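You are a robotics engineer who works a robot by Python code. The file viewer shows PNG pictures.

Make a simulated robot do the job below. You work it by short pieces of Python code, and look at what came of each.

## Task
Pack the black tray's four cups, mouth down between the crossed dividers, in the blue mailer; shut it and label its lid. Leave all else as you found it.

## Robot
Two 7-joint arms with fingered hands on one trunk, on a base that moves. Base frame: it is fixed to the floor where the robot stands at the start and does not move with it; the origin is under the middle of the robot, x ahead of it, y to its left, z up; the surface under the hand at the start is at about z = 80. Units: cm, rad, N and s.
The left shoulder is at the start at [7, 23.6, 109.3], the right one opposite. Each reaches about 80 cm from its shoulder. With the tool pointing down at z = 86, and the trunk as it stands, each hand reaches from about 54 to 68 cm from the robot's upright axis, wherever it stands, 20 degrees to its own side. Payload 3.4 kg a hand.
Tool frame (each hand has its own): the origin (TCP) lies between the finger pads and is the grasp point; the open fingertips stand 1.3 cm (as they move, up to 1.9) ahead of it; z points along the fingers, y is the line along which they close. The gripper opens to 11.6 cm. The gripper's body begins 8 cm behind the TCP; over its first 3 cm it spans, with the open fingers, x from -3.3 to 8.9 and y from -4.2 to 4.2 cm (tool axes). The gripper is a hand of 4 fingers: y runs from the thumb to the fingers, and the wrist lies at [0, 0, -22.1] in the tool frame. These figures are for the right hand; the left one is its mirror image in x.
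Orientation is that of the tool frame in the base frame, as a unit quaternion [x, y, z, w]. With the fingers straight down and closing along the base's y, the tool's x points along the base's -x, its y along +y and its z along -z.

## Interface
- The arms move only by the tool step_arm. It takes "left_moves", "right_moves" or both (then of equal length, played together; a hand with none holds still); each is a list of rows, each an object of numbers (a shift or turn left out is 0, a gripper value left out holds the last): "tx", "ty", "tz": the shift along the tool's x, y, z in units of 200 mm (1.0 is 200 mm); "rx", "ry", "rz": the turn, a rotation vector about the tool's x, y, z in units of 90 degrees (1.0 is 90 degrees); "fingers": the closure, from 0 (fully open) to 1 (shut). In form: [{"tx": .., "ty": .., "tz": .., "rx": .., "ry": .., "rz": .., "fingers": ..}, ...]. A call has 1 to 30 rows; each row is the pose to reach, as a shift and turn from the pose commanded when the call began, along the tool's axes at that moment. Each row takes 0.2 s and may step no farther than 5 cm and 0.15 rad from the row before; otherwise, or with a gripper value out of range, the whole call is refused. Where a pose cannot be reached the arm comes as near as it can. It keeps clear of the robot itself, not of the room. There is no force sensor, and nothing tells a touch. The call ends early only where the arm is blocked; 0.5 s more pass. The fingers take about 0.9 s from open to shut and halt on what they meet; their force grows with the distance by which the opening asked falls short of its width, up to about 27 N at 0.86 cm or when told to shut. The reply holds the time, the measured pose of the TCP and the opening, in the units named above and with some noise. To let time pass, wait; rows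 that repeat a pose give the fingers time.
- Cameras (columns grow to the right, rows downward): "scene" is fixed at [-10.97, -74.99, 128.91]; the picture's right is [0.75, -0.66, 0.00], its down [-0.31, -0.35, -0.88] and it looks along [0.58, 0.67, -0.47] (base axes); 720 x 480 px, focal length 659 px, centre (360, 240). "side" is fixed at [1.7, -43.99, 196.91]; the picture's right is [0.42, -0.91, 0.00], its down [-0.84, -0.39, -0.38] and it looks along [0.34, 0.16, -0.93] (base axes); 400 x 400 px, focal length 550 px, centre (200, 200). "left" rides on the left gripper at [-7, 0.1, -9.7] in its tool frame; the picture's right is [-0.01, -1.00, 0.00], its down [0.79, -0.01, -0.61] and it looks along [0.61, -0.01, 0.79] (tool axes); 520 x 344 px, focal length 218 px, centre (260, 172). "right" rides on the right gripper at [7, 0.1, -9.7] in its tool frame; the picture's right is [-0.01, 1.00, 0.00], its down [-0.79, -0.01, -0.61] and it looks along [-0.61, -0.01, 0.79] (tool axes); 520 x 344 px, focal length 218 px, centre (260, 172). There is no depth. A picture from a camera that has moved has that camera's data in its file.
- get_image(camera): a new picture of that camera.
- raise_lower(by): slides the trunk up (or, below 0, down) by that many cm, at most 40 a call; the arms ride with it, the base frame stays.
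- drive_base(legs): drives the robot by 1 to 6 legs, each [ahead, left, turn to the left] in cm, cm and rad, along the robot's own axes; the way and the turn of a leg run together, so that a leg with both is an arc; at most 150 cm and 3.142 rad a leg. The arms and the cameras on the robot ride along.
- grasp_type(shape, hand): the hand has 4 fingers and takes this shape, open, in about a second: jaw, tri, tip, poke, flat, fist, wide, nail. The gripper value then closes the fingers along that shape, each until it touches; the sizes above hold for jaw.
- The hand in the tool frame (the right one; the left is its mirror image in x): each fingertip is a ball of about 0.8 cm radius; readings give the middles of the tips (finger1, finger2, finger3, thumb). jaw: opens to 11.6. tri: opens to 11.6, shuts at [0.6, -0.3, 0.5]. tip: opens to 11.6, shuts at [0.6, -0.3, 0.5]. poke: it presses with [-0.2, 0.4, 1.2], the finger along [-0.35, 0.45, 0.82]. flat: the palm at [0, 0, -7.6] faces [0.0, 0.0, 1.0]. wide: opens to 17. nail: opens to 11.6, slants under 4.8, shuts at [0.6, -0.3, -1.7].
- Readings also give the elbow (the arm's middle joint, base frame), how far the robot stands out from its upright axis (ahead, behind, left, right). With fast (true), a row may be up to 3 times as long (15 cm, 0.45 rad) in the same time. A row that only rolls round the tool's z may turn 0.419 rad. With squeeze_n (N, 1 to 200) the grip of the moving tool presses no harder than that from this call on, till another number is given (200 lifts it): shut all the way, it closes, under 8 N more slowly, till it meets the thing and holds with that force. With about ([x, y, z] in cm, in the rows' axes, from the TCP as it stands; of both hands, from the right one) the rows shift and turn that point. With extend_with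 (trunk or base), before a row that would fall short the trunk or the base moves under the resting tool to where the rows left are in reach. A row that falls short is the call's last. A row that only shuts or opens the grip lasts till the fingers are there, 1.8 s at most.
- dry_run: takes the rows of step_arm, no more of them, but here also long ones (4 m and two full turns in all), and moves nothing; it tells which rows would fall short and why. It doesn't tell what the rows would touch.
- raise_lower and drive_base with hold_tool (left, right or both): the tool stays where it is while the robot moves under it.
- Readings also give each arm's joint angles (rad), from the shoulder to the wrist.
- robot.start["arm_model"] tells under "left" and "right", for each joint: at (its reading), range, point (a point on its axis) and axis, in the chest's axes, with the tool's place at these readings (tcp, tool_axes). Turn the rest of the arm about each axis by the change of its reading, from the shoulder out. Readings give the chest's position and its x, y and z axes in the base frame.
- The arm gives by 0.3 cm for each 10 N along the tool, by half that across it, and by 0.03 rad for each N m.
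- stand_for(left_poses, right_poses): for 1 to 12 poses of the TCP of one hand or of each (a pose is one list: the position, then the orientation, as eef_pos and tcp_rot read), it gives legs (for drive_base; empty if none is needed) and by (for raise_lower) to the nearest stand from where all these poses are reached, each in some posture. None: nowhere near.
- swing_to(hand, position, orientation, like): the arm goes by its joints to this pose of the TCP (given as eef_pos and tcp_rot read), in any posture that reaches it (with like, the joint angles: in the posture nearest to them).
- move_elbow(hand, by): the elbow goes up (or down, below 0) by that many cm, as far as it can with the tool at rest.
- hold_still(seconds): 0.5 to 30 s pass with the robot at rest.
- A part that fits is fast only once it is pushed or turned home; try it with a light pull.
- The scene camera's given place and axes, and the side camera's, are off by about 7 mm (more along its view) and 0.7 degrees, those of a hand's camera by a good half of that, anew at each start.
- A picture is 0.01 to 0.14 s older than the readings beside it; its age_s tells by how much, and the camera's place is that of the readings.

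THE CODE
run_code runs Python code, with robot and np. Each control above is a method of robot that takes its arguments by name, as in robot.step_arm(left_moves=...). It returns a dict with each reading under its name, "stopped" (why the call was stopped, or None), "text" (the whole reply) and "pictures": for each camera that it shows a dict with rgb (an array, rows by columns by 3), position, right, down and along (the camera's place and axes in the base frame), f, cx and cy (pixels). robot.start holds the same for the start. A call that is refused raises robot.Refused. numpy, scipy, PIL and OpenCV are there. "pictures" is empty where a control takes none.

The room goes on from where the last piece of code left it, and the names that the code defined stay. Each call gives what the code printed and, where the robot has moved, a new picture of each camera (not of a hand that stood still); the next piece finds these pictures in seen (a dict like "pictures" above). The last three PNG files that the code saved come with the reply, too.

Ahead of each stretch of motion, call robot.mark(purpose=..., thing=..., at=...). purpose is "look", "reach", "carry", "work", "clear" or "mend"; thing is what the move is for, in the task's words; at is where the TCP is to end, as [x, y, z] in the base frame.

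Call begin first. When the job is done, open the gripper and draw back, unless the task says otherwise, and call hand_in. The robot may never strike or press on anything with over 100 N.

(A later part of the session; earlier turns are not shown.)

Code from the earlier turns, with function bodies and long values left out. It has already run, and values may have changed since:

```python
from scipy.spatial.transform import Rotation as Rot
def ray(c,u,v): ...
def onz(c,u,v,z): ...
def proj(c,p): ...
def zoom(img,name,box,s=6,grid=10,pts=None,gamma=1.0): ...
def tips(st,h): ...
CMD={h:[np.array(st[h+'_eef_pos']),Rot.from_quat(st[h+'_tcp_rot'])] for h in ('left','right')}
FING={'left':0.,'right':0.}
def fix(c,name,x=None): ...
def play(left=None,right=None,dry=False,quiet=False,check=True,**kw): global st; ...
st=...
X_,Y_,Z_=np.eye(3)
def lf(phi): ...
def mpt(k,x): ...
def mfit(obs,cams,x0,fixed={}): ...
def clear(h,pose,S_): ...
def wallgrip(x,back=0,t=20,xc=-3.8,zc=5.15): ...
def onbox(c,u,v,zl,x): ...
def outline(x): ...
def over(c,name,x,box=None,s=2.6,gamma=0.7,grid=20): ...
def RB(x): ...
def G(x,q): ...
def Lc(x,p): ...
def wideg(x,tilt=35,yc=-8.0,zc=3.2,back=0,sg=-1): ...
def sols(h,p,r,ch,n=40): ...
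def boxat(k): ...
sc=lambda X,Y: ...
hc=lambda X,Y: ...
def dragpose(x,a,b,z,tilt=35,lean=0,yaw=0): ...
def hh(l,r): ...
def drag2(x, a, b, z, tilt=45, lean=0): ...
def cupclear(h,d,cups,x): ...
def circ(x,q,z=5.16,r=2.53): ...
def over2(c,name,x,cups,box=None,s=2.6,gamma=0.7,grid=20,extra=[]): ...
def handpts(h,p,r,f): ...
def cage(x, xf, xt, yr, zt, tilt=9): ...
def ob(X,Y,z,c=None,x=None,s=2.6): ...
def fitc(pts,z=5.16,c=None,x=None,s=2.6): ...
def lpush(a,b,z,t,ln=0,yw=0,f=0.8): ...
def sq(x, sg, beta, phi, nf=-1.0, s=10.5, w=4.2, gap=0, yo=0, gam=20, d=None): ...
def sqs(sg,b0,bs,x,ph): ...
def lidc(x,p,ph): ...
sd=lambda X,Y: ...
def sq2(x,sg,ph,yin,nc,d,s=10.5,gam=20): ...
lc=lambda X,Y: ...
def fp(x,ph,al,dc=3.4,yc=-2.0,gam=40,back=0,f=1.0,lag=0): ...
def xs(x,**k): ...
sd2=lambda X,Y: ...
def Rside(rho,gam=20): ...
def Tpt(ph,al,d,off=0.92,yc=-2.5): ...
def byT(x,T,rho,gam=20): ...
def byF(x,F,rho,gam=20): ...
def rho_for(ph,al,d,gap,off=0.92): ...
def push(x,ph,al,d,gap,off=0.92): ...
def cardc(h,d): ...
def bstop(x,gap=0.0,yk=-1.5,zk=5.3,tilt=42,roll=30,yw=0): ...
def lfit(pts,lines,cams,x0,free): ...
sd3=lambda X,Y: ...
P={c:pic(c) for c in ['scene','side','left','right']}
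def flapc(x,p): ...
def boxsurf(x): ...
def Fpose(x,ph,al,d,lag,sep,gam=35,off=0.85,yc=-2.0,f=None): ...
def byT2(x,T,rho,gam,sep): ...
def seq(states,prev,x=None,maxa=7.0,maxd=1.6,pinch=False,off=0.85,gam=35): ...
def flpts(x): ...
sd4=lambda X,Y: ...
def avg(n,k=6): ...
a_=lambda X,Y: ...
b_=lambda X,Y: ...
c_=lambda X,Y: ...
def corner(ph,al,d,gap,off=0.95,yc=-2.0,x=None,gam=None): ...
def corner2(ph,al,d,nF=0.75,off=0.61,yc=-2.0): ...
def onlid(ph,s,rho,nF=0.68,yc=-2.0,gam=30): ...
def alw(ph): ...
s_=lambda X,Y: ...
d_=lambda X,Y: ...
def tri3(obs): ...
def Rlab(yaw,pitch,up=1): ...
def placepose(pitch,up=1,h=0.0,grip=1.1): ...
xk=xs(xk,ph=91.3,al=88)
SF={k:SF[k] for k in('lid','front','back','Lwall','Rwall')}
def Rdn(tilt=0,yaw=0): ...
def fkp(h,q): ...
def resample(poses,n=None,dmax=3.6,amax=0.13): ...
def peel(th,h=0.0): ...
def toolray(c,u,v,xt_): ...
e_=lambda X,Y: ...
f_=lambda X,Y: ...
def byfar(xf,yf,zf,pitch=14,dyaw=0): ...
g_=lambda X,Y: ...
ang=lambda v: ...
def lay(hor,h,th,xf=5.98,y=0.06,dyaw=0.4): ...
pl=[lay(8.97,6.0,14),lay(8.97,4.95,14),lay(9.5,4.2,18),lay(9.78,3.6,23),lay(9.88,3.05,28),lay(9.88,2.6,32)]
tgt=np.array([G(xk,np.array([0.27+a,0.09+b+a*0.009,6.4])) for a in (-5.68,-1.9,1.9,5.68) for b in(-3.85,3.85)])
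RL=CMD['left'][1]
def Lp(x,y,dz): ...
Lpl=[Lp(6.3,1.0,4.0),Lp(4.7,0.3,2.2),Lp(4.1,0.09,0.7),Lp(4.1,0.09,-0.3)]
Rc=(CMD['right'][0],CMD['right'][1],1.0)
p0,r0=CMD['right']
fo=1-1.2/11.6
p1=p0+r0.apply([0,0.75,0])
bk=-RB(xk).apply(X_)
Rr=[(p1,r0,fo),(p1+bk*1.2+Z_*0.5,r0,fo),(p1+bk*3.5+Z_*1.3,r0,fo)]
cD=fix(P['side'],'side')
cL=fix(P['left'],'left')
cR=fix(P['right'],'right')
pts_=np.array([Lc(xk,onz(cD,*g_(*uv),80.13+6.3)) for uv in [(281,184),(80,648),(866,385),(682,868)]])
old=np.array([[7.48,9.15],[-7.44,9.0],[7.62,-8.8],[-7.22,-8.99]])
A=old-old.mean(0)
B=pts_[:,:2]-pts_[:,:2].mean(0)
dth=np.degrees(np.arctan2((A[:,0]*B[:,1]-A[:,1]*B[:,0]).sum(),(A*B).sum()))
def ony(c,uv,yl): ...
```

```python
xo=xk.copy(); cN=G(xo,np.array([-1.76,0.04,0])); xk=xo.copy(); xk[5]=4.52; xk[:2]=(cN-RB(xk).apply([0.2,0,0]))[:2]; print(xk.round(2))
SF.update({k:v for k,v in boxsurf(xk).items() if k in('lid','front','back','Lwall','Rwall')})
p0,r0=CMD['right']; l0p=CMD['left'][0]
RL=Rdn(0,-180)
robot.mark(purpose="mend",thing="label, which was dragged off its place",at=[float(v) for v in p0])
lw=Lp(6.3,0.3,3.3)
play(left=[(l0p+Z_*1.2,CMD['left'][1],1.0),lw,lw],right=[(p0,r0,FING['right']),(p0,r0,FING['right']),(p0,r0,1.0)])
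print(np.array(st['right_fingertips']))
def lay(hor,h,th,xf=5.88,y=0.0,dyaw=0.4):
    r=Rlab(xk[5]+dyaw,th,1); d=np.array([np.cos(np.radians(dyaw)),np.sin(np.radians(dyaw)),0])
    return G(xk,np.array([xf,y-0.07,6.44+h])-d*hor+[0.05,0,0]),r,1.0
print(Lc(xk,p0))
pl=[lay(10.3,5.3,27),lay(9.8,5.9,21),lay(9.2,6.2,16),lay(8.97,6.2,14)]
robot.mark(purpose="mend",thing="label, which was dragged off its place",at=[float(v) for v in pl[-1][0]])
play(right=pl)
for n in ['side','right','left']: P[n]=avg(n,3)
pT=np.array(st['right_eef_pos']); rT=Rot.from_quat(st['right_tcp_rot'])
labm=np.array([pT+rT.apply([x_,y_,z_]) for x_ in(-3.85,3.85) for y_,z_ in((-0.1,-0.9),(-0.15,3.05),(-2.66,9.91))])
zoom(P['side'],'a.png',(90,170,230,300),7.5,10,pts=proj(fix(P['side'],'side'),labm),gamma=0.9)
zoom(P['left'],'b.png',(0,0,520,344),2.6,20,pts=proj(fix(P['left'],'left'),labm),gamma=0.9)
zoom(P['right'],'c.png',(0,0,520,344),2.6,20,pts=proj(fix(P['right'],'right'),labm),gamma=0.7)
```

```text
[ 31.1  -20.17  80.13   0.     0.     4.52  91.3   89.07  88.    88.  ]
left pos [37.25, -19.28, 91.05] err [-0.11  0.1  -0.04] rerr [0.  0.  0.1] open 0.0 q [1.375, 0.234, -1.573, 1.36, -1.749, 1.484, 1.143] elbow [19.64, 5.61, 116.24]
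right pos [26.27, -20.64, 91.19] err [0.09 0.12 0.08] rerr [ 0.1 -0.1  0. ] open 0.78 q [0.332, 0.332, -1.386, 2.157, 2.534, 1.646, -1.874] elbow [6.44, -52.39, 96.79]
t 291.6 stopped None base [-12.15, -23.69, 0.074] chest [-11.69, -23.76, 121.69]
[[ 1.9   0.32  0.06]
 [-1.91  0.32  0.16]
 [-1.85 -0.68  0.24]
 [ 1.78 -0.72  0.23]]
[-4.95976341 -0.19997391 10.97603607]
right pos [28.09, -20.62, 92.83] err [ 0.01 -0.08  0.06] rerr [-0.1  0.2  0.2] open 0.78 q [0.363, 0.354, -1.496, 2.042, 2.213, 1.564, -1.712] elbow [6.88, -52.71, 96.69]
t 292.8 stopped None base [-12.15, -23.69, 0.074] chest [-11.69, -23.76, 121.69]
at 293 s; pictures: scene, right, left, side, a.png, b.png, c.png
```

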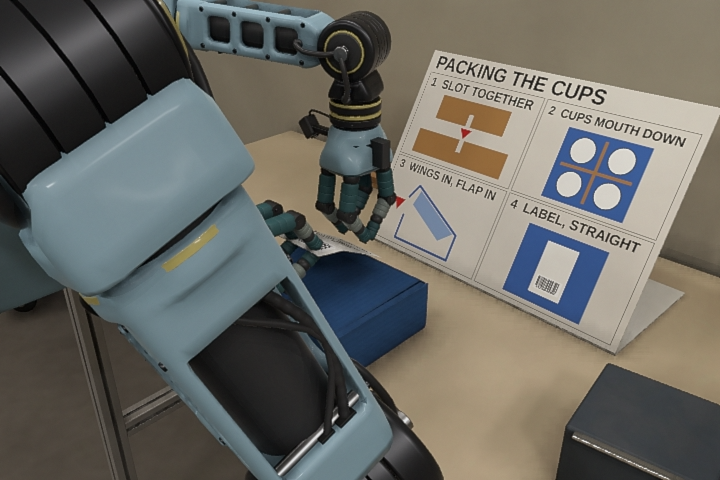

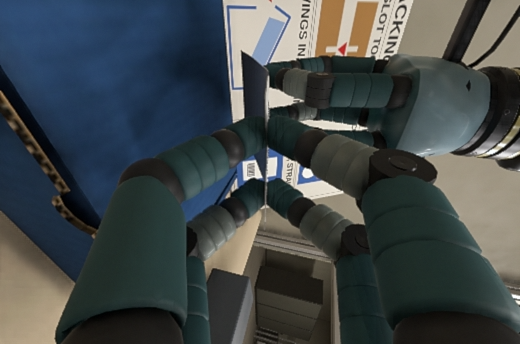

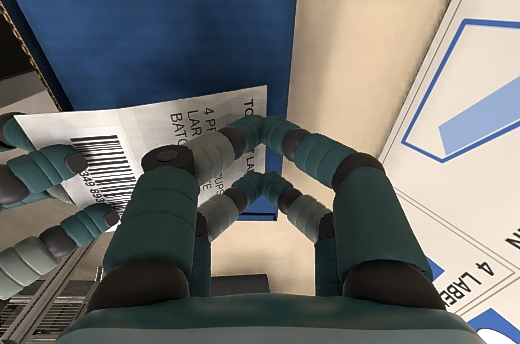

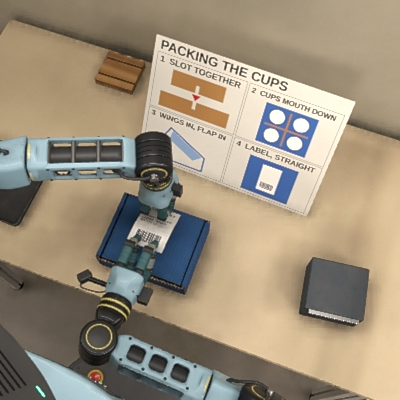

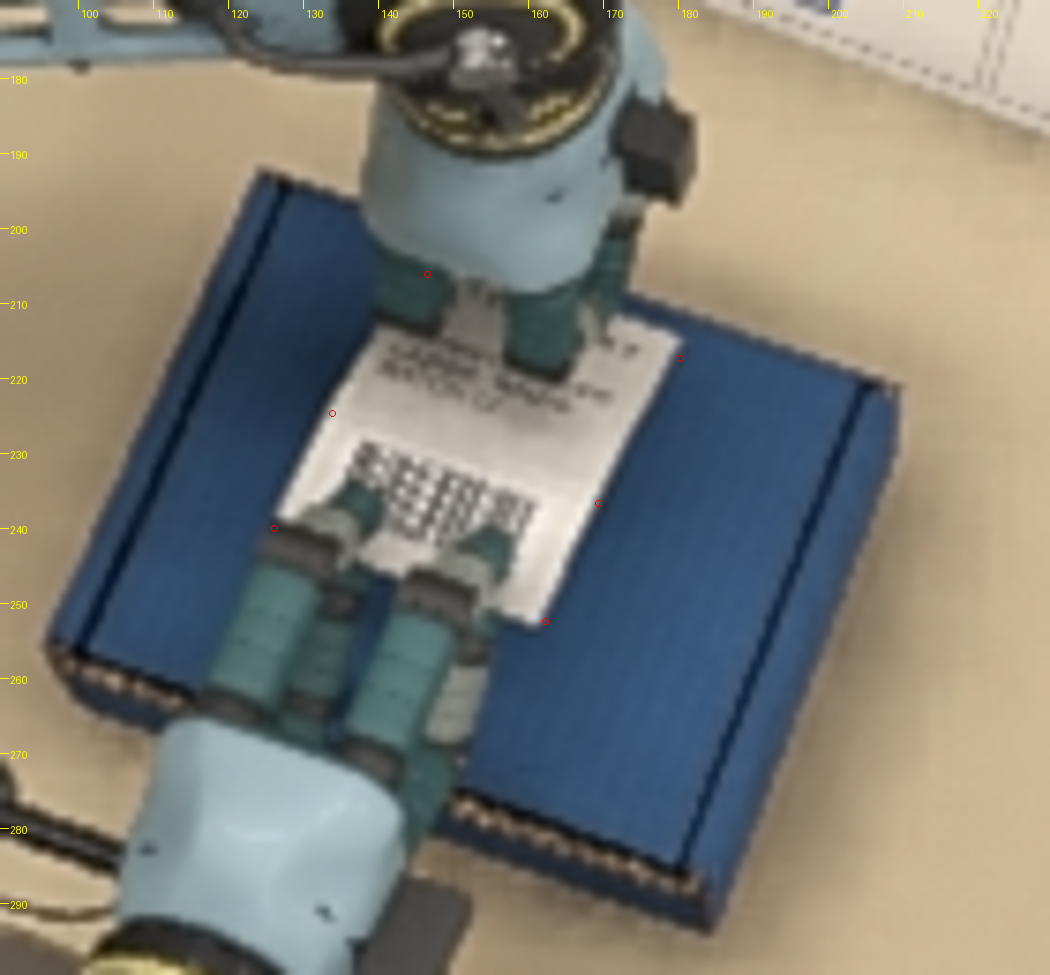

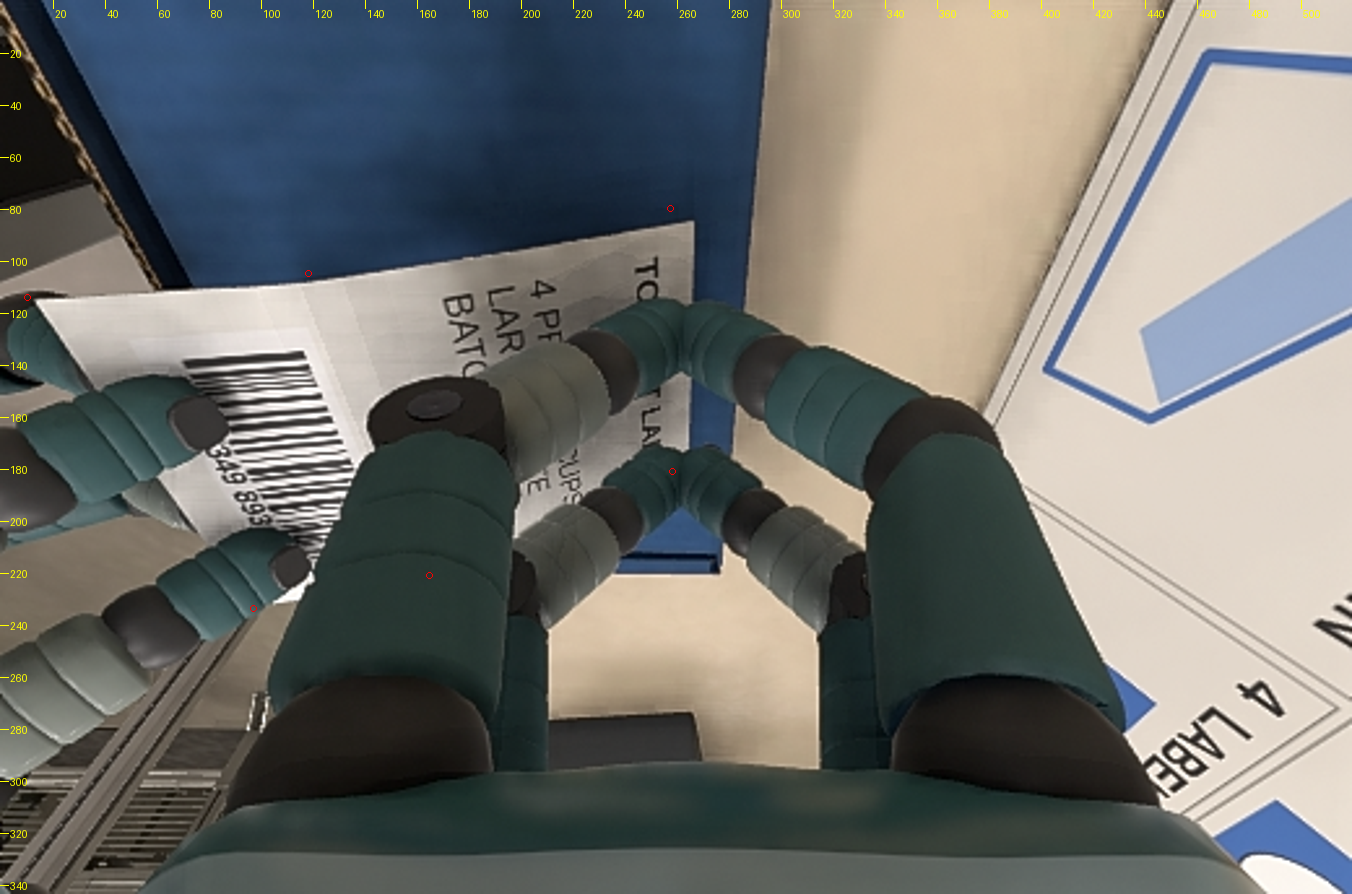

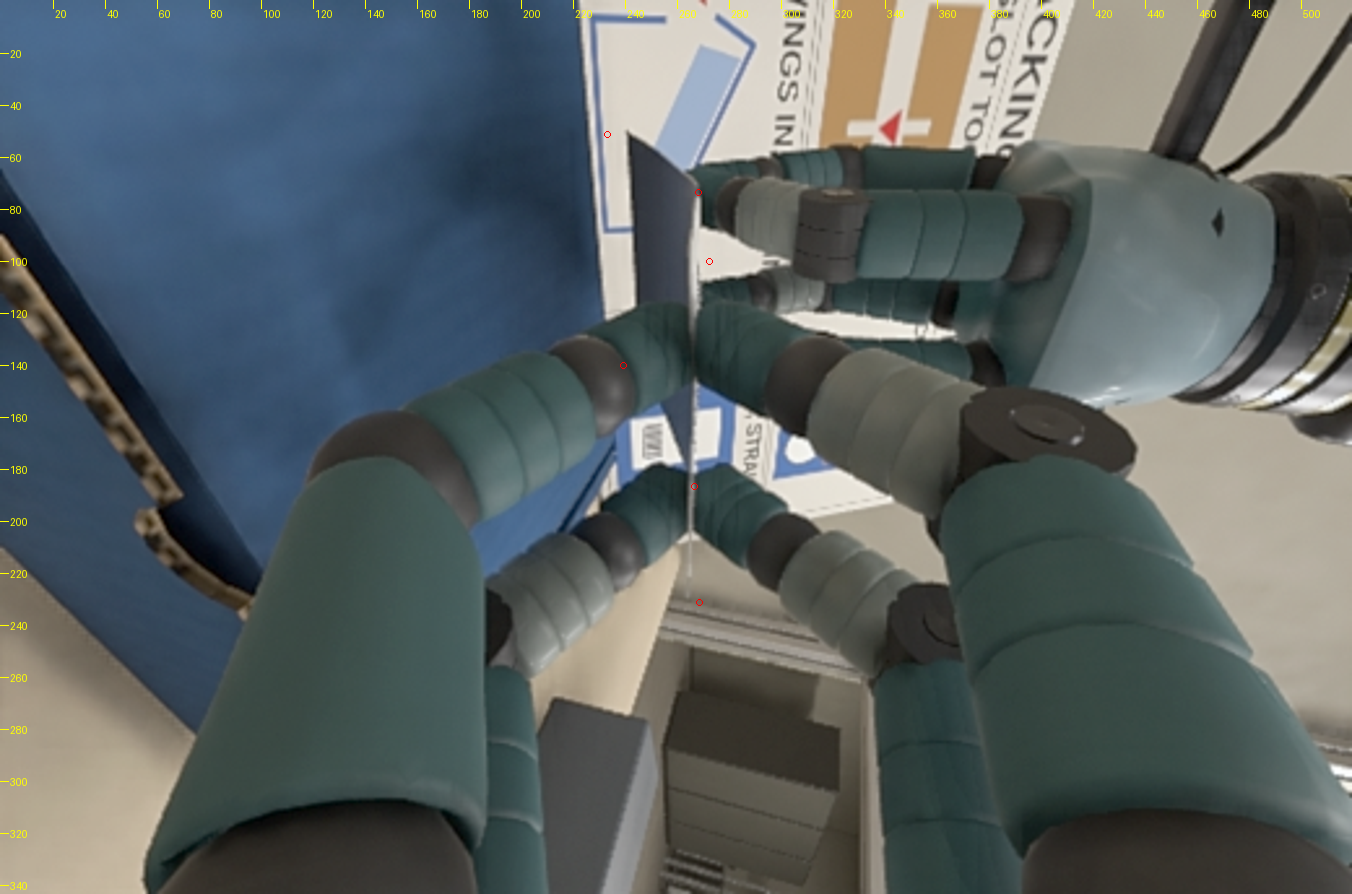

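```python
cD=fix(P['side'],'side'); cL=fix(P['left'],'left'); cR=fix(P['right'],'right')
Q={}
for nm,obs in {'FL':[(cL,hc(694,221)),(cR,hc(628,131))],'NL':[(cD,g_(273,520)),(cL,hc(35,299))],'NR':[(cD,g_(543,627)),(cR,hc(689,596))]}.items():
    p_,e=tri3(obs); Q[nm]=Lc(xk,p_); print(nm,Q[nm].round(2),e,rT.inv().apply(p_-pT).round(2))
Q['FR']=Lc(xk,onz(cD,*g_(683,341),80.13+Q['FL'][2])); print('FR',Q['FR'].round(2),'TCP',Lc(xk,pT).round(2))
print('yaw sides',ang(Q['FL']-Q['NL']).round(1),ang(Q['FR']-Q['NR']).round(1),'ends',(ang(Q['FL']-Q['FR'])-90).round(1),(ang(Q['NL']-Q['NR'])-90).round(1))
print('left cam far edge',[Lc(xk,onz(cL,*hc(*uv),80.13+Q['FL'][2])).round(2) for uv in [(694,221),(689,440)]],'back edge',[Lc(xk,onz(cL,*hc(*uv),80.13+6.45)).round(2) for uv in [(770,20),(746,300),(722,555)]])
print([Lc(xk,onz(cD,*g_(*uv),80.13+6.3)).round(2) for uv in [(281,184),(80,648),(866,385),(682,868)]])
```

```text
FL [6.39 3.67 8.19] [ 0.1 -1.2  0.4  1.5] [ 3.78 -2.04 10.29]
NL [-3.77  3.65 12.92] [ 0.5 -0.  -0.  -0.1] [ 3.87  0.05 -0.72]
NR [-3.89 -3.94 12.57] [-0.2 -0.7 -0.1  0.2] [-3.73 -0.35 -0.83]
FR [ 6.31 -3.93  8.19] TCP [-3.04 -0.21 12.7 ]
yaw sides 0.1 0.1 ends -0.6 -0.9
left cam far edge [array([6.39, 3.61, 8.19]), array([ 6.42, -2.38,  8.19])] back edge [array([7.89, 7.14, 6.45]), array([7.91, 1.08, 6.45]), array([ 7.86, -9.1 ,  6.45])]
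[array([7.51, 9.14, 6.3 ]), array([-7.39,  8.94,  6.3 ]), array([ 7.5 , -9.03,  6.3 ]), array([-7.46, -9.06,  6.3 ])]
at 293 s; pictures: none, as the robot has not moved
```

```python
kw=dict(xf=5.9,y=0.07,dyaw=0.5)
pl=[lay(9.39,5.3,14,**kw),lay(9.39,4.5,14,**kw),lay(9.72,4.1,19,**kw),lay(9.82,3.75,24,**kw),lay(9.76,3.5,30,**kw),lay(9.65,3.3,35,**kw)]
print([min(clear('right',p_,SF).values()) for p_ in pl],clear('right',(pl[-1][0],pl[-1][1],1-2.8/11.6),SF))
robot.mark(purpose="mend",thing="label, laid on the lid again",at=[float(v) for v in pl[-1][0]])
play(right=pl)
for n in ['side','left']: P[n]=avg(n,3)
tgt=np.array([G(xk,np.array([0.23+a,b,6.4])) for a in (-5.68,-1.9,1.9,5.68) for b in(-3.85,3.85)])
zoom(P['side'],'a.png',(90,170,230,300),7.5,10,pts=proj(fix(P['side'],'side'),tgt),gamma=0.9)
zoom(P['left'],'b.png',(0,0,520,344),2.6,20,pts=proj(fix(P['left'],'left'),tgt),gamma=0.9)
```

```text
[1.5, 0.7, 0.9, 1.1, 1.4, 1.6] {'lid': 0.8, 'front': 1.1, 'back': 10.1, 'Lwall': 6.8, 'Rwall': 6.6, 'disp': 31.3, 'label': 33.0}
right pos [27.31, -20.5, 90.0] err [-0.11  0.05  0.13] rerr [0.2 0.1 0.2] open 0.7 q [0.312, 0.312, -1.323, 2.114, 2.592, 1.616, -1.895] elbow [5.85, -51.71, 96.68]
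t 294.7 stopped None base [-12.15, -23.69, 0.074] chest [-11.6, -23.79, 121.77]
at 295 s; pictures: scene, right, side, a.png, b.png
```

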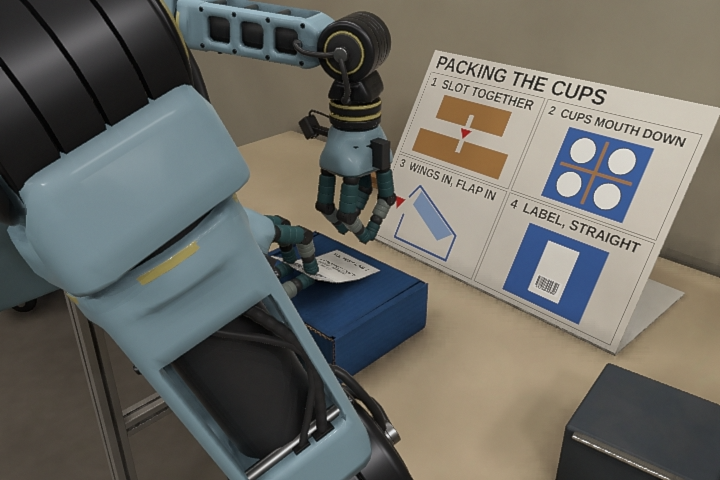

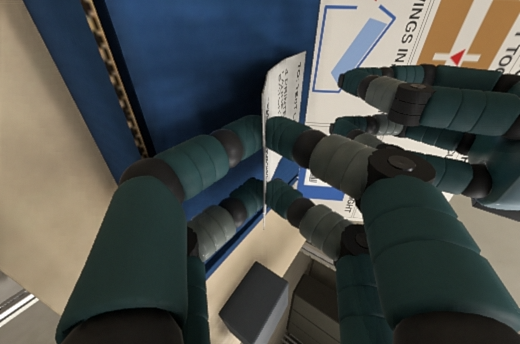

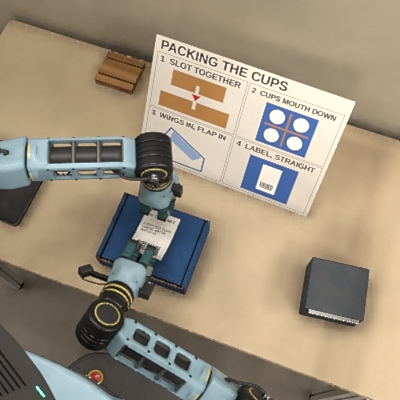

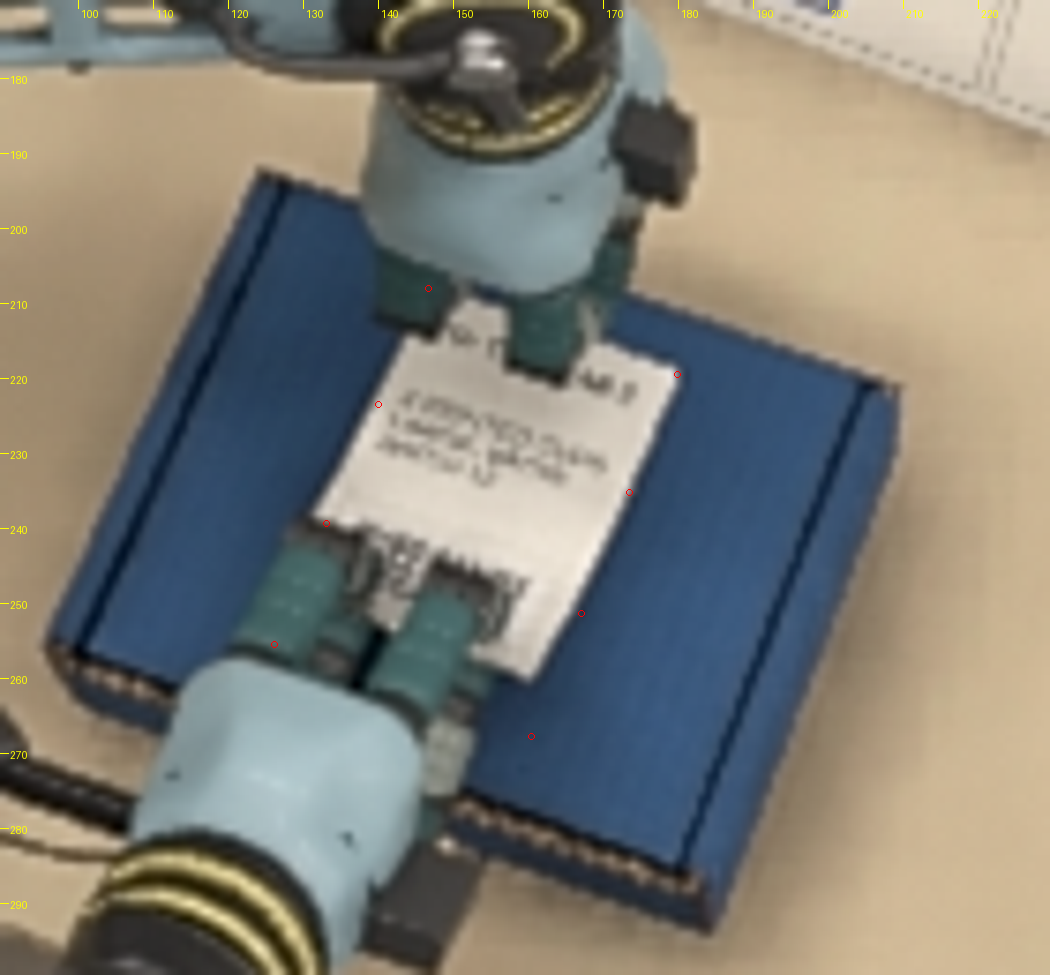

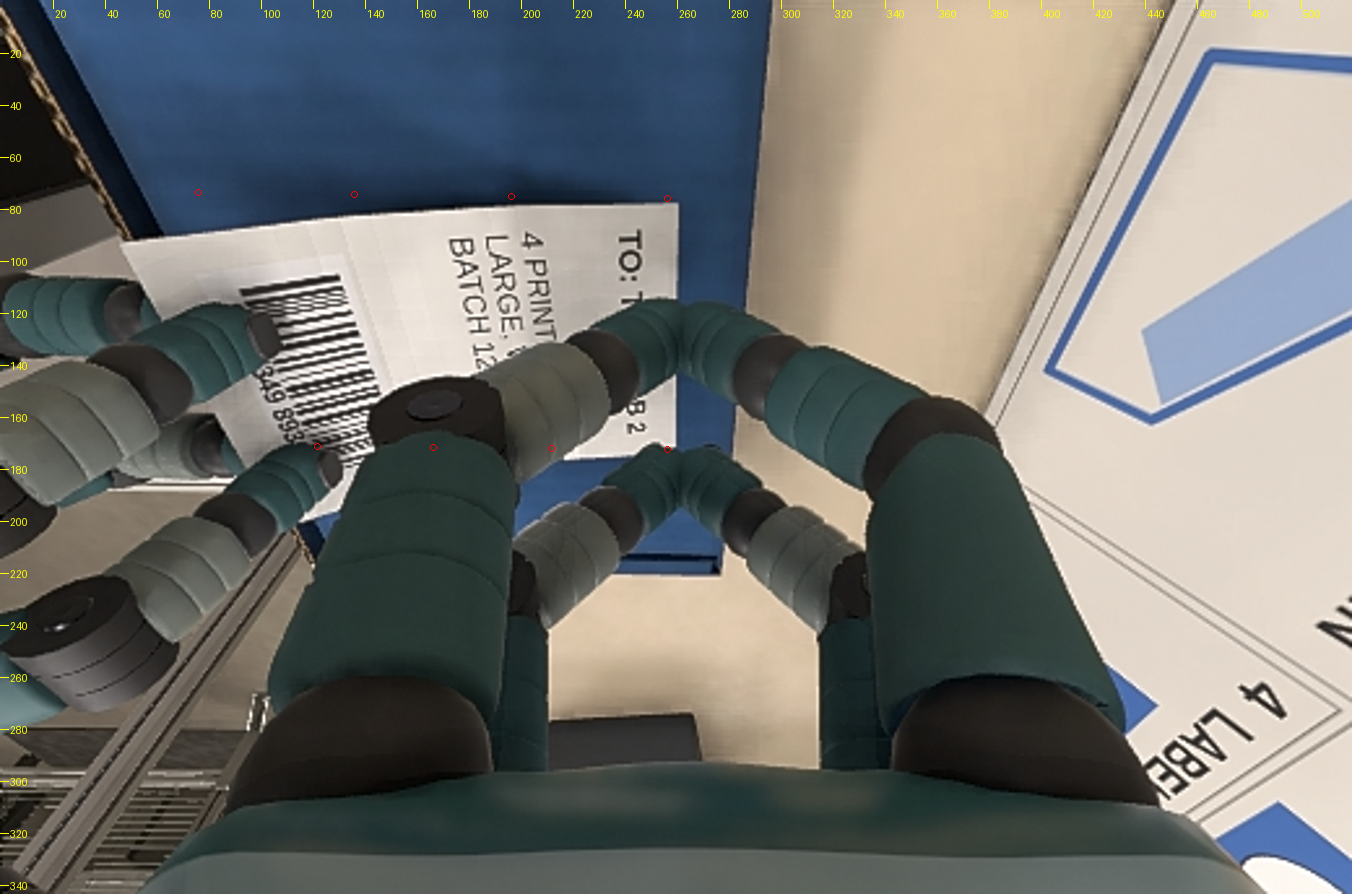

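```python
Lpl=[Lp(4.9,0.05,1.9),Lp(4.2,-0.05,0.6),Lp(4.2,-0.05,-0.3)]
fo=1-3.0/11.6; Rc=(CMD['right'][0],CMD['right'][1],fo); print([hh(p_,Rc) for p_ in Lpl],clear('right',Rc,SF))
robot.mark(purpose="work",thing="press the label onto the lid",at=[float(v) for v in Lpl[-1][0]])
play(left=Lpl)
robot.mark(purpose="clear",thing="label",at=[float(v) for v in Rc[0]])
play(right=[Rc]); print(np.array(st['right_fingertips']))
for n in ['side','right','left','scene']: P[n]=avg(n,3)
zoom(P['scene'],'a.png',(250,200,440,330),7,10,gamma=0.7)
zoom(P['left'],'b.png',(0,0,520,344),2.6,20,pts=proj(fix(P['left'],'left'),tgt),gamma=0.9)
zoom(P['right'],'c.png',(0,0,520,344),2.6,20,pts=proj(fix(P['right'],'right'),tgt),gamma=0.7)
```

```text
[np.float64(1.8), np.float64(0.6), np.float64(0.5)] {'lid': 0.8, 'front': 1.1, 'back': 10.0, 'Lwall': 6.8, 'Rwall': 6.6, 'disp': 31.3, 'label': 33.0}
left pos [35.19, -19.87, 87.81] err [-0.11  0.02  0.37] rerr [ 0.2 -0.2  0.1] open 0.0 q [1.319, 0.241, -1.614, 1.41, -1.799, 1.431, 1.201] elbow [19.62, 5.86, 115.23]
t 296.0 stopped None base [-12.14, -23.69, 0.074] chest [-11.66, -23.73, 121.9]
right pos [27.51, -20.54, 89.97] err [0.09 0.01 0.1 ] rerr [0.  0.  0.2] open 2.06 q [0.314, 0.312, -1.319, 2.107, 2.595, 1.609, -1.895] elbow [5.85, -51.71, 96.68]
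t 299.0 stopped None base [-12.15, -23.69, 0.074] chest [-11.81, -23.83, 121.88]
[[ 1.93  1.41  0.46]
 [-1.94  1.42  0.35]
 [-1.86 -1.88  0.36]
 [ 1.86 -2.02  0.52]]
at 299 s; pictures: scene, right, left, side, a.png, b.png, c.png
```

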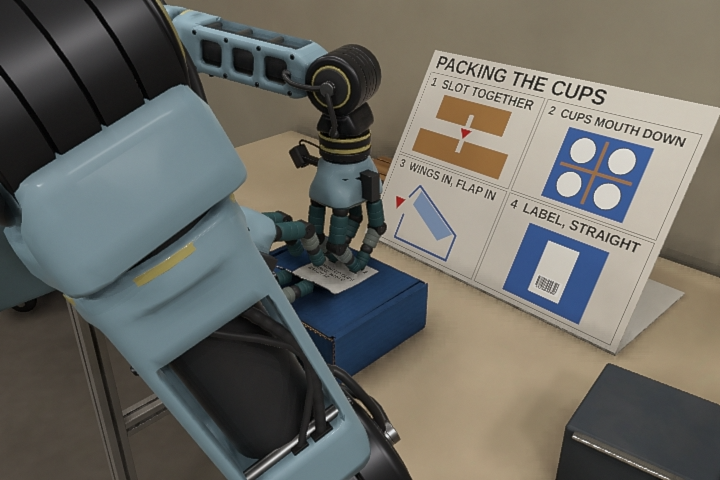

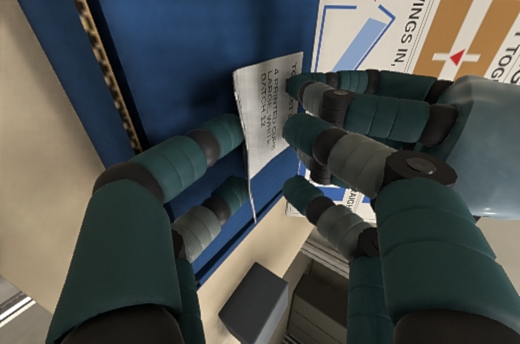

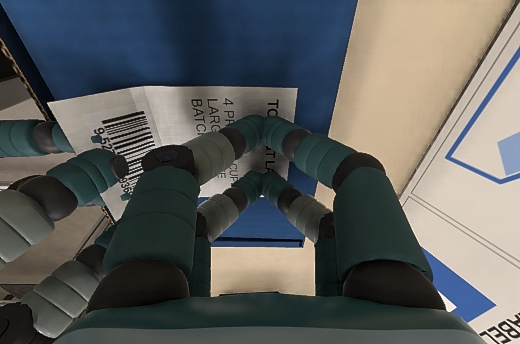

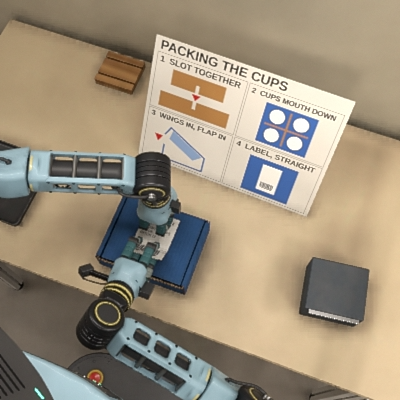

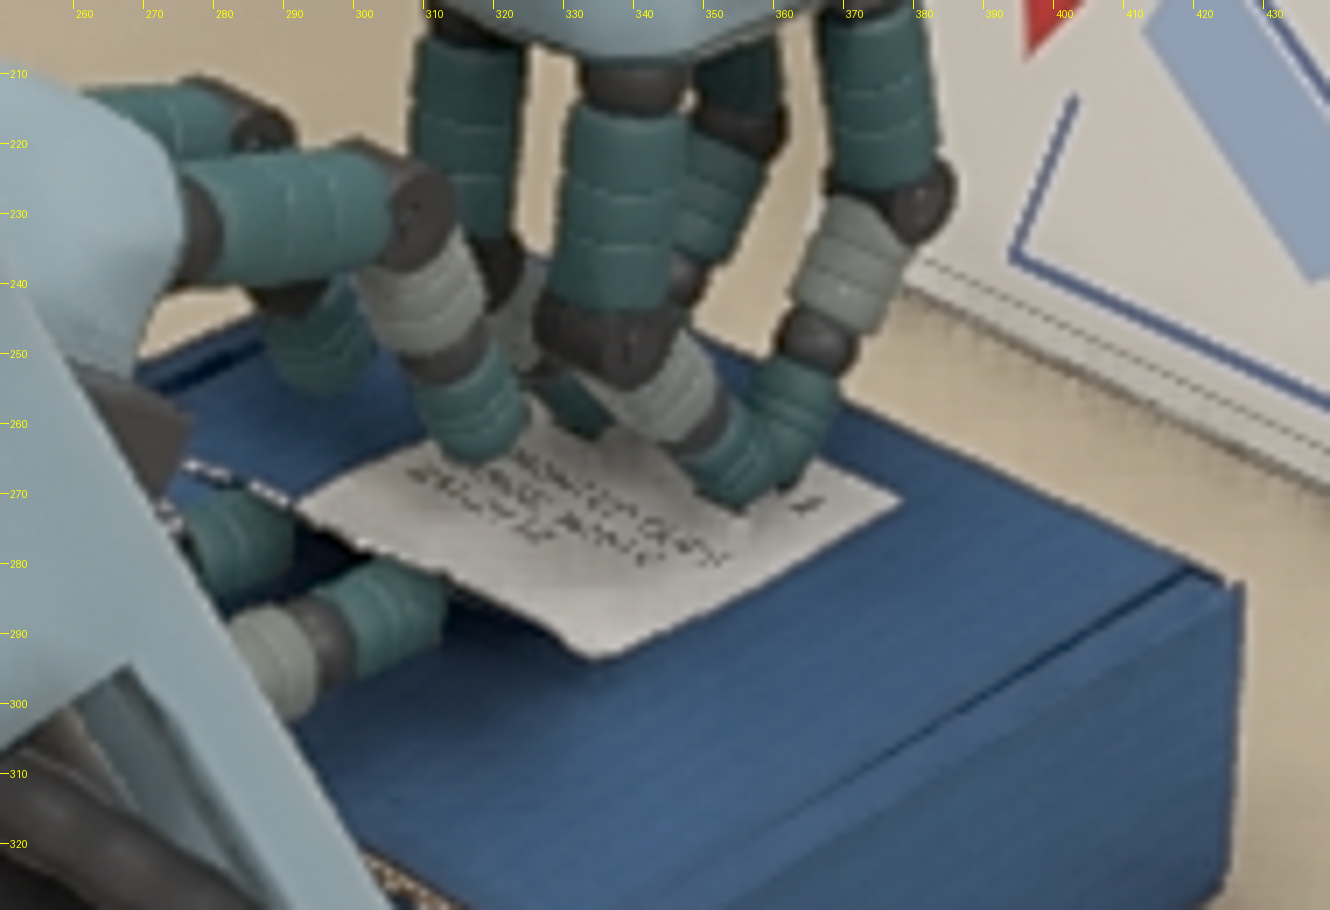

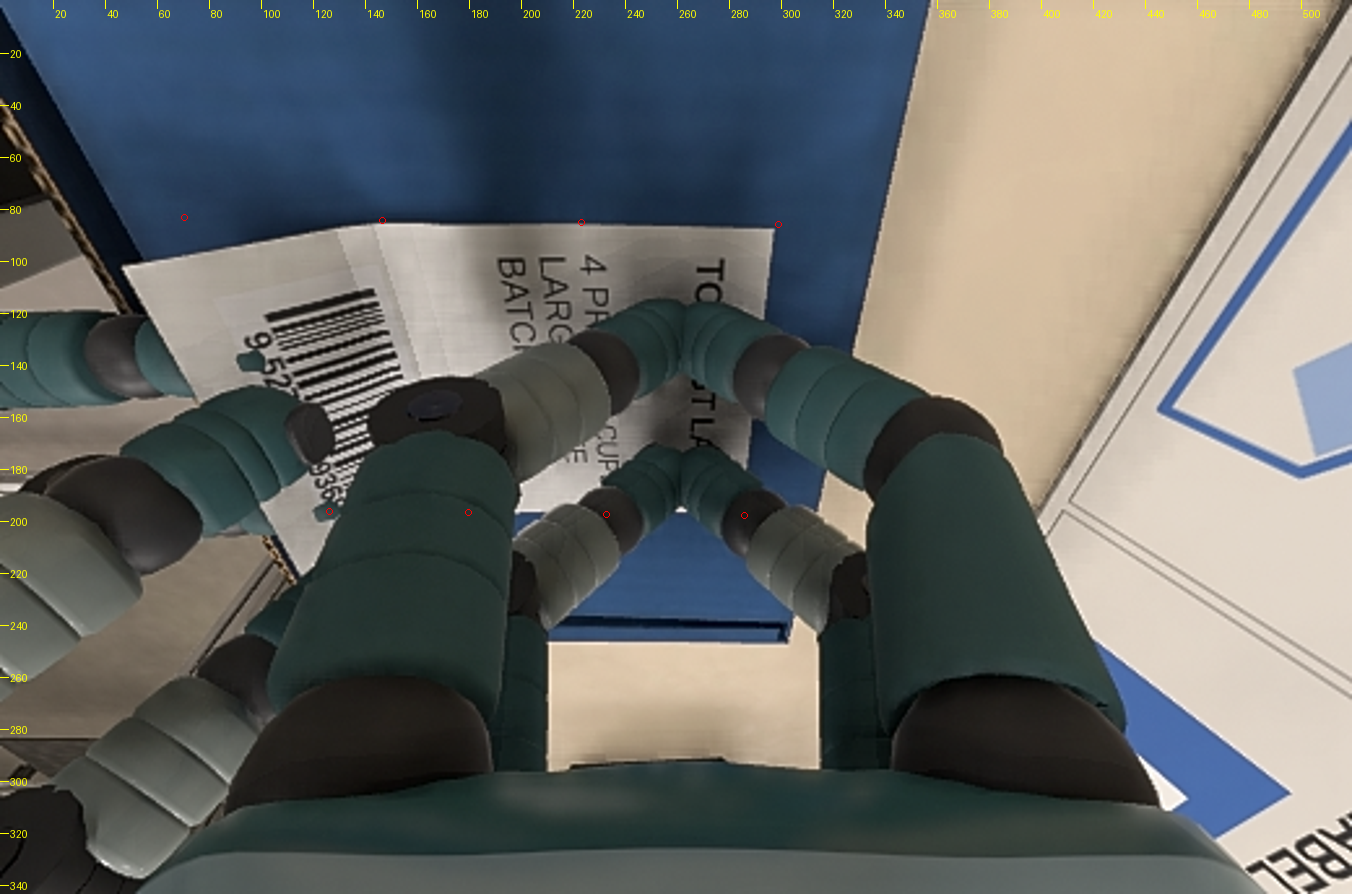

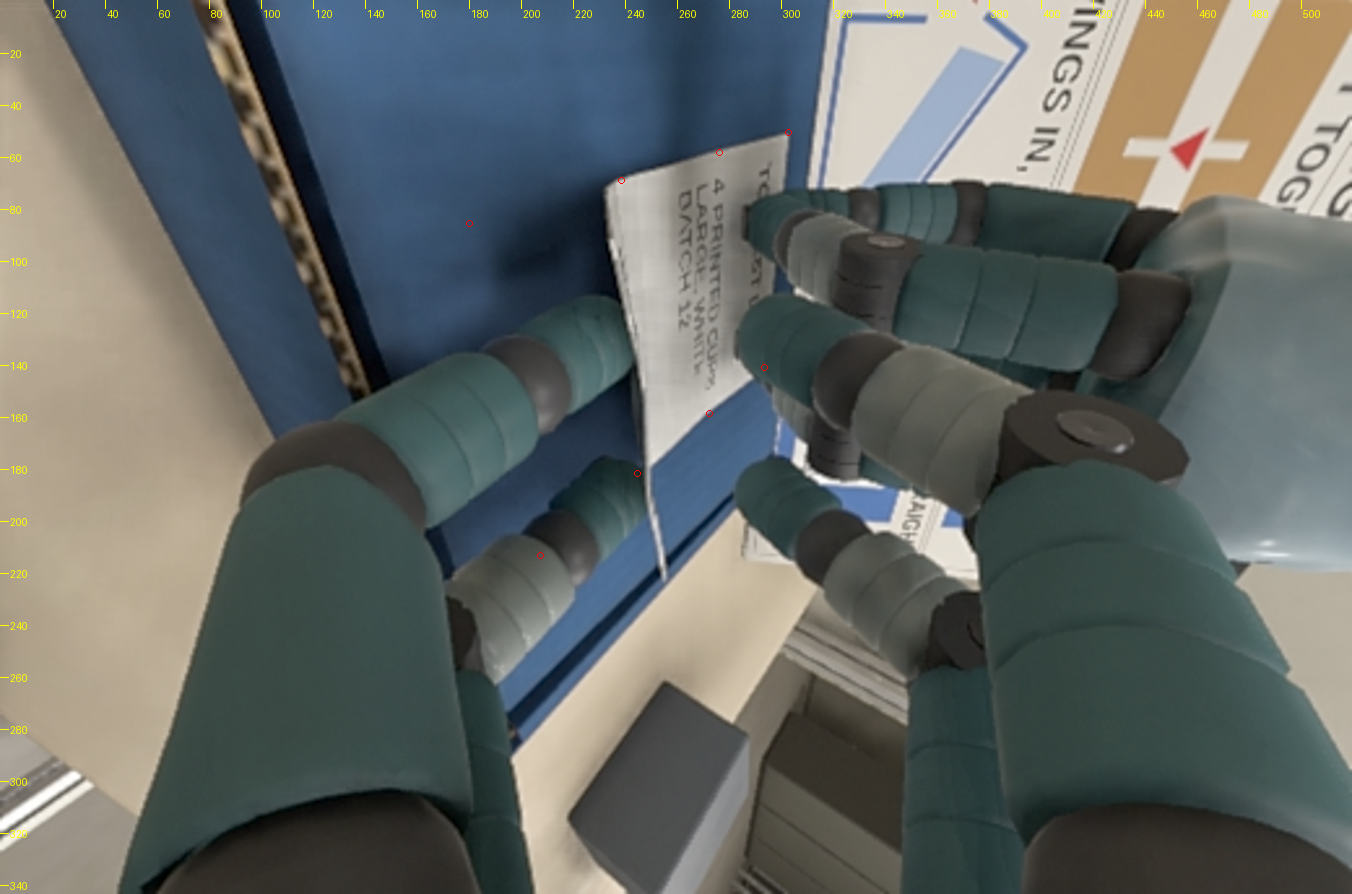

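```python
p0,r0=CMD['right']; bk=-RB(xk).apply(X_)
robot.mark(purpose="clear",thing="label",at=[float(v) for v in p0+bk*1.0])
play(right=[(p0+bk*0.5,r0,fo),(p0+bk*1.0+Z_*0.1,r0,fo)]); print(np.array(st['right_fingertips']))
for n in ['right','left','scene']: P[n]=avg(n,3)
zoom(P['scene'],'a.png',(250,200,440,330),7,10,gamma=0.7)
zoom(P['left'],'b.png',(0,0,520,344),2.6,20,pts=proj(fix(P['left'],'left'),tgt),gamma=0.9)
```

```text
right pos [26.77, -20.68, 89.81] err [ 0.34 -0.05 -0.16] rerr [ 0.1 -0.1  0.1] open 2.13 q [0.283, 0.312, -1.321, 2.119, 2.56, 1.611, -1.902] elbow [5.15, -51.9, 95.84]
t 300.0 stopped None base [-12.14, -23.69, 0.074] chest [-11.71, -23.74, 121.79]
[[ 1.87  1.55  0.56]
 [-1.94  1.42  0.35]
 [-1.85 -2.09  0.48]
 [ 1.81 -2.12  0.44]]
at 300 s; pictures: scene, right, side, a.png, b.png
```

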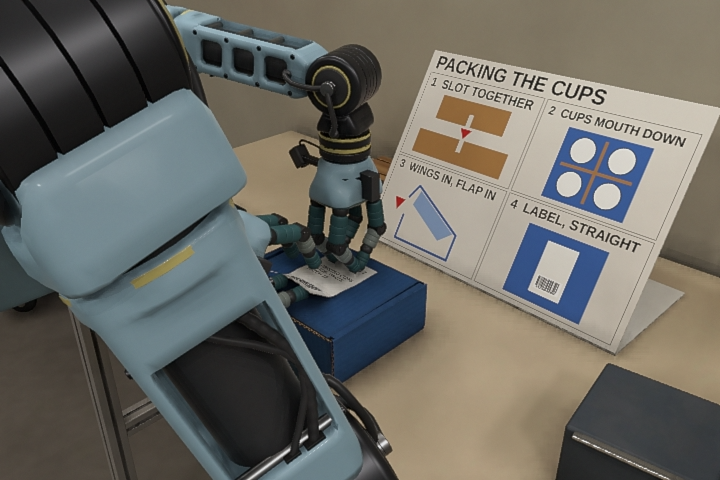

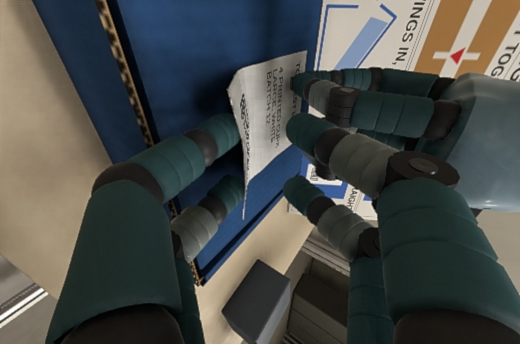

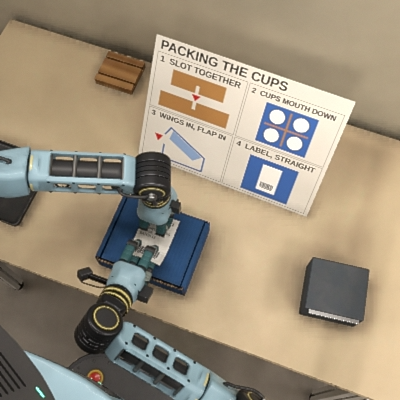

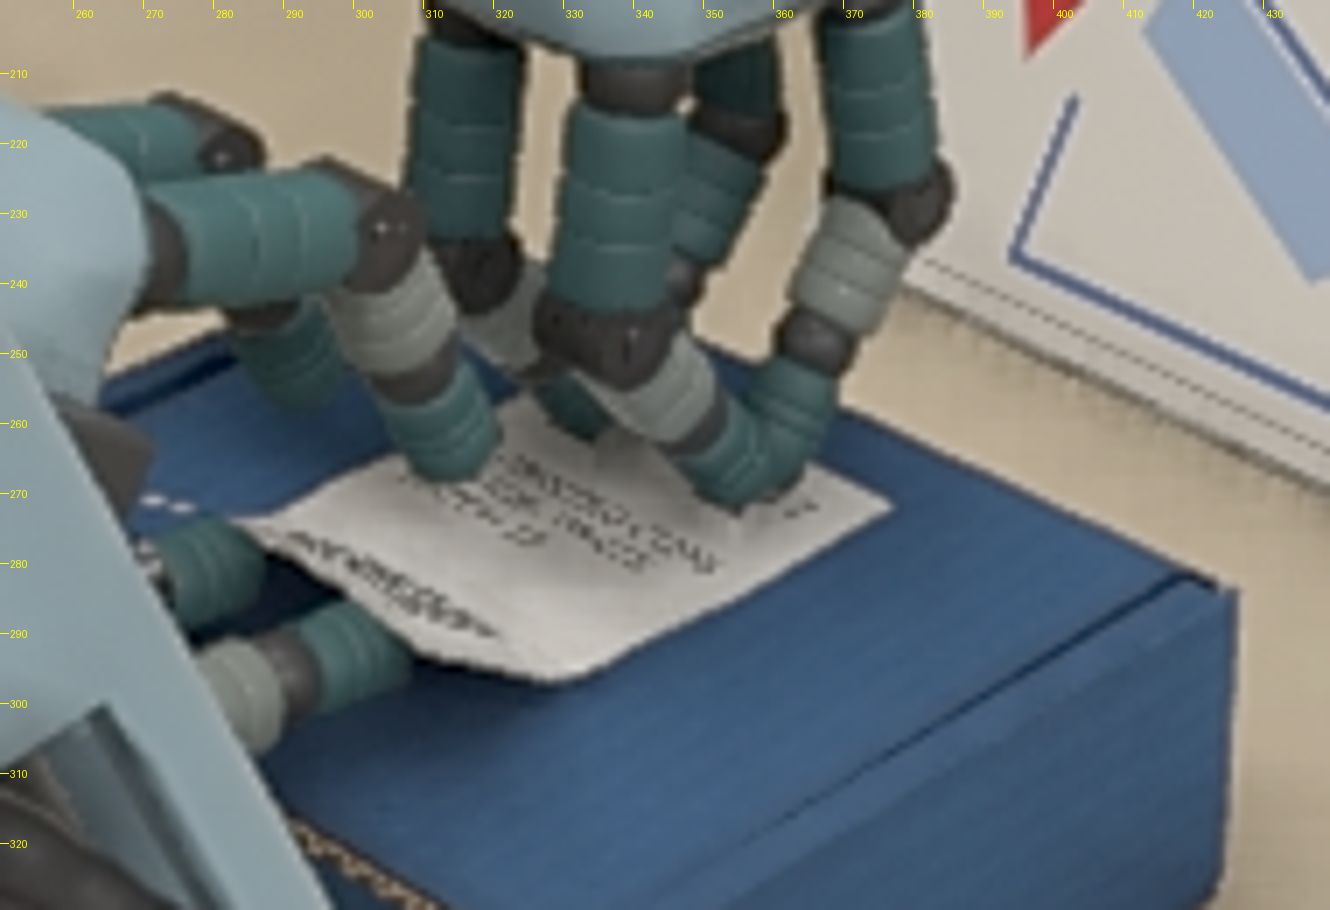

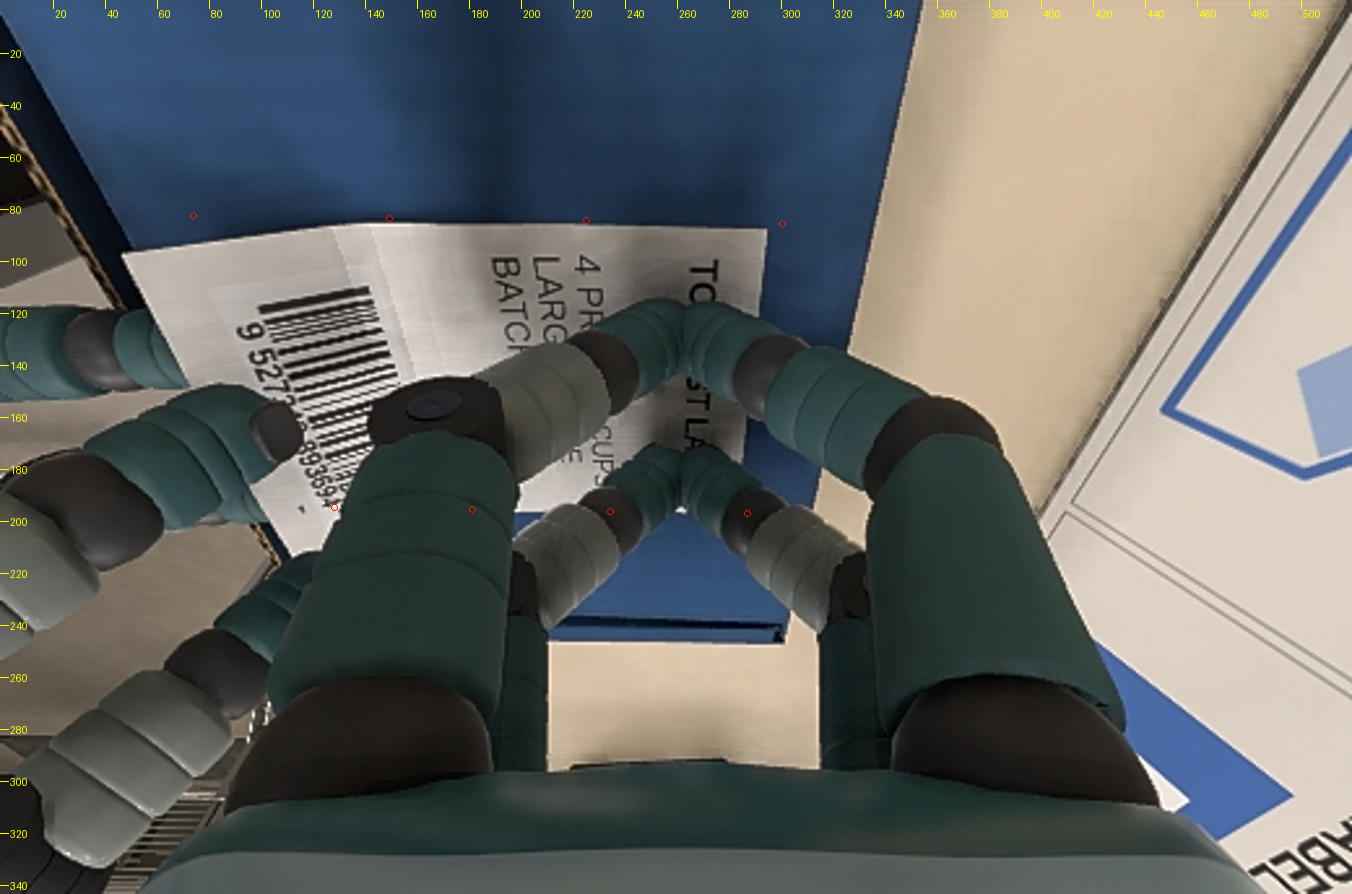

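```python
robot.mark(purpose="work",thing="hold the label on the lid",at=[float(v) for v in Lp(4.2,-0.05,-0.7)[0]])
play(left=[Lp(4.2,-0.05,-0.7)])
p0,r0=CMD['right']; piv=p0+r0.apply([-1.9,-2.1,0.42])
def twist(a,back=0.0,up=0.0):
    q=Rot.from_euler('z',a,degrees=True); return piv+q.apply(p0-piv)+bk*back+Z_*up,q*r0,fo
pl=[twist(5),twist(10),twist(14,0.05)]
for p_ in pl: print(Lc(xk,p_[0]+p_[1].apply([1.9,-2.1,0.42])).round(2),clear('right',p_,{k:SF[k] for k in('lid','front')}),hh(Lp(4.2,-0.05,0),p_))
robot.mark(purpose="clear",thing="label, which clings to the fingertips",at=[float(v) for v in pl[-1][0]])
play(right=pl); print(np.array(st['right_fingertips']))
for n in ['right','left','scene']: P[n]=avg(n,3)
zoom(P['scene'],'a.png',(250,200,440,330),7,10,gamma=0.7)
zoom(P['left'],'b.png',(0,0,520,344),2.6,20,pts=proj(fix(P['left'],'left'),tgt),gamma=0.9)
zoom(P['right'],'c.png',(0,0,520,344),2.6,20,gamma=0.7)
```

```text
left pos [35.11, -19.82, 87.86] err [-0.19  0.07  0.82] rerr [ 0.2 -0.1  0.1] open 0.0 q [1.318, 0.239, -1.614, 1.408, -1.801, 1.431, 1.201] elbow [19.42, 5.83, 114.86]
t 300.9 stopped None base [-12.15, -23.69, 0.074] chest [-11.88, -23.68, 121.79]
[-5.91  1.79  7.88] {'lid': 0.8, 'front': 1.0} 1.5
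[-6.24  1.74  7.88] {'lid': 0.8, 'front': 1.0} 1.6
[-6.54  1.69  7.88] {'lid': 0.8, 'front': 0.8} 1.7
right pos [26.01, -20.46, 90.03] err [0.13 0.06 0.06] rerr [ 0.1 -0.1 -0.2] open 2.9 q [0.314, 0.483, -1.328, 2.243, 2.693, 1.414, -1.997] elbow [6.05, -56.39, 97.82]
t 302.1 stopped None base [-12.15, -23.69, 0.074] chest [-11.89, -23.69, 121.78]
[[ 1.87  2.24  0.53]
 [-1.94  2.28  0.5 ]
 [-1.9  -2.34  0.35]
 [ 1.81 -2.4   0.47]]
at 302 s; pictures: scene, right, side, a.png, b.png, c.png
```

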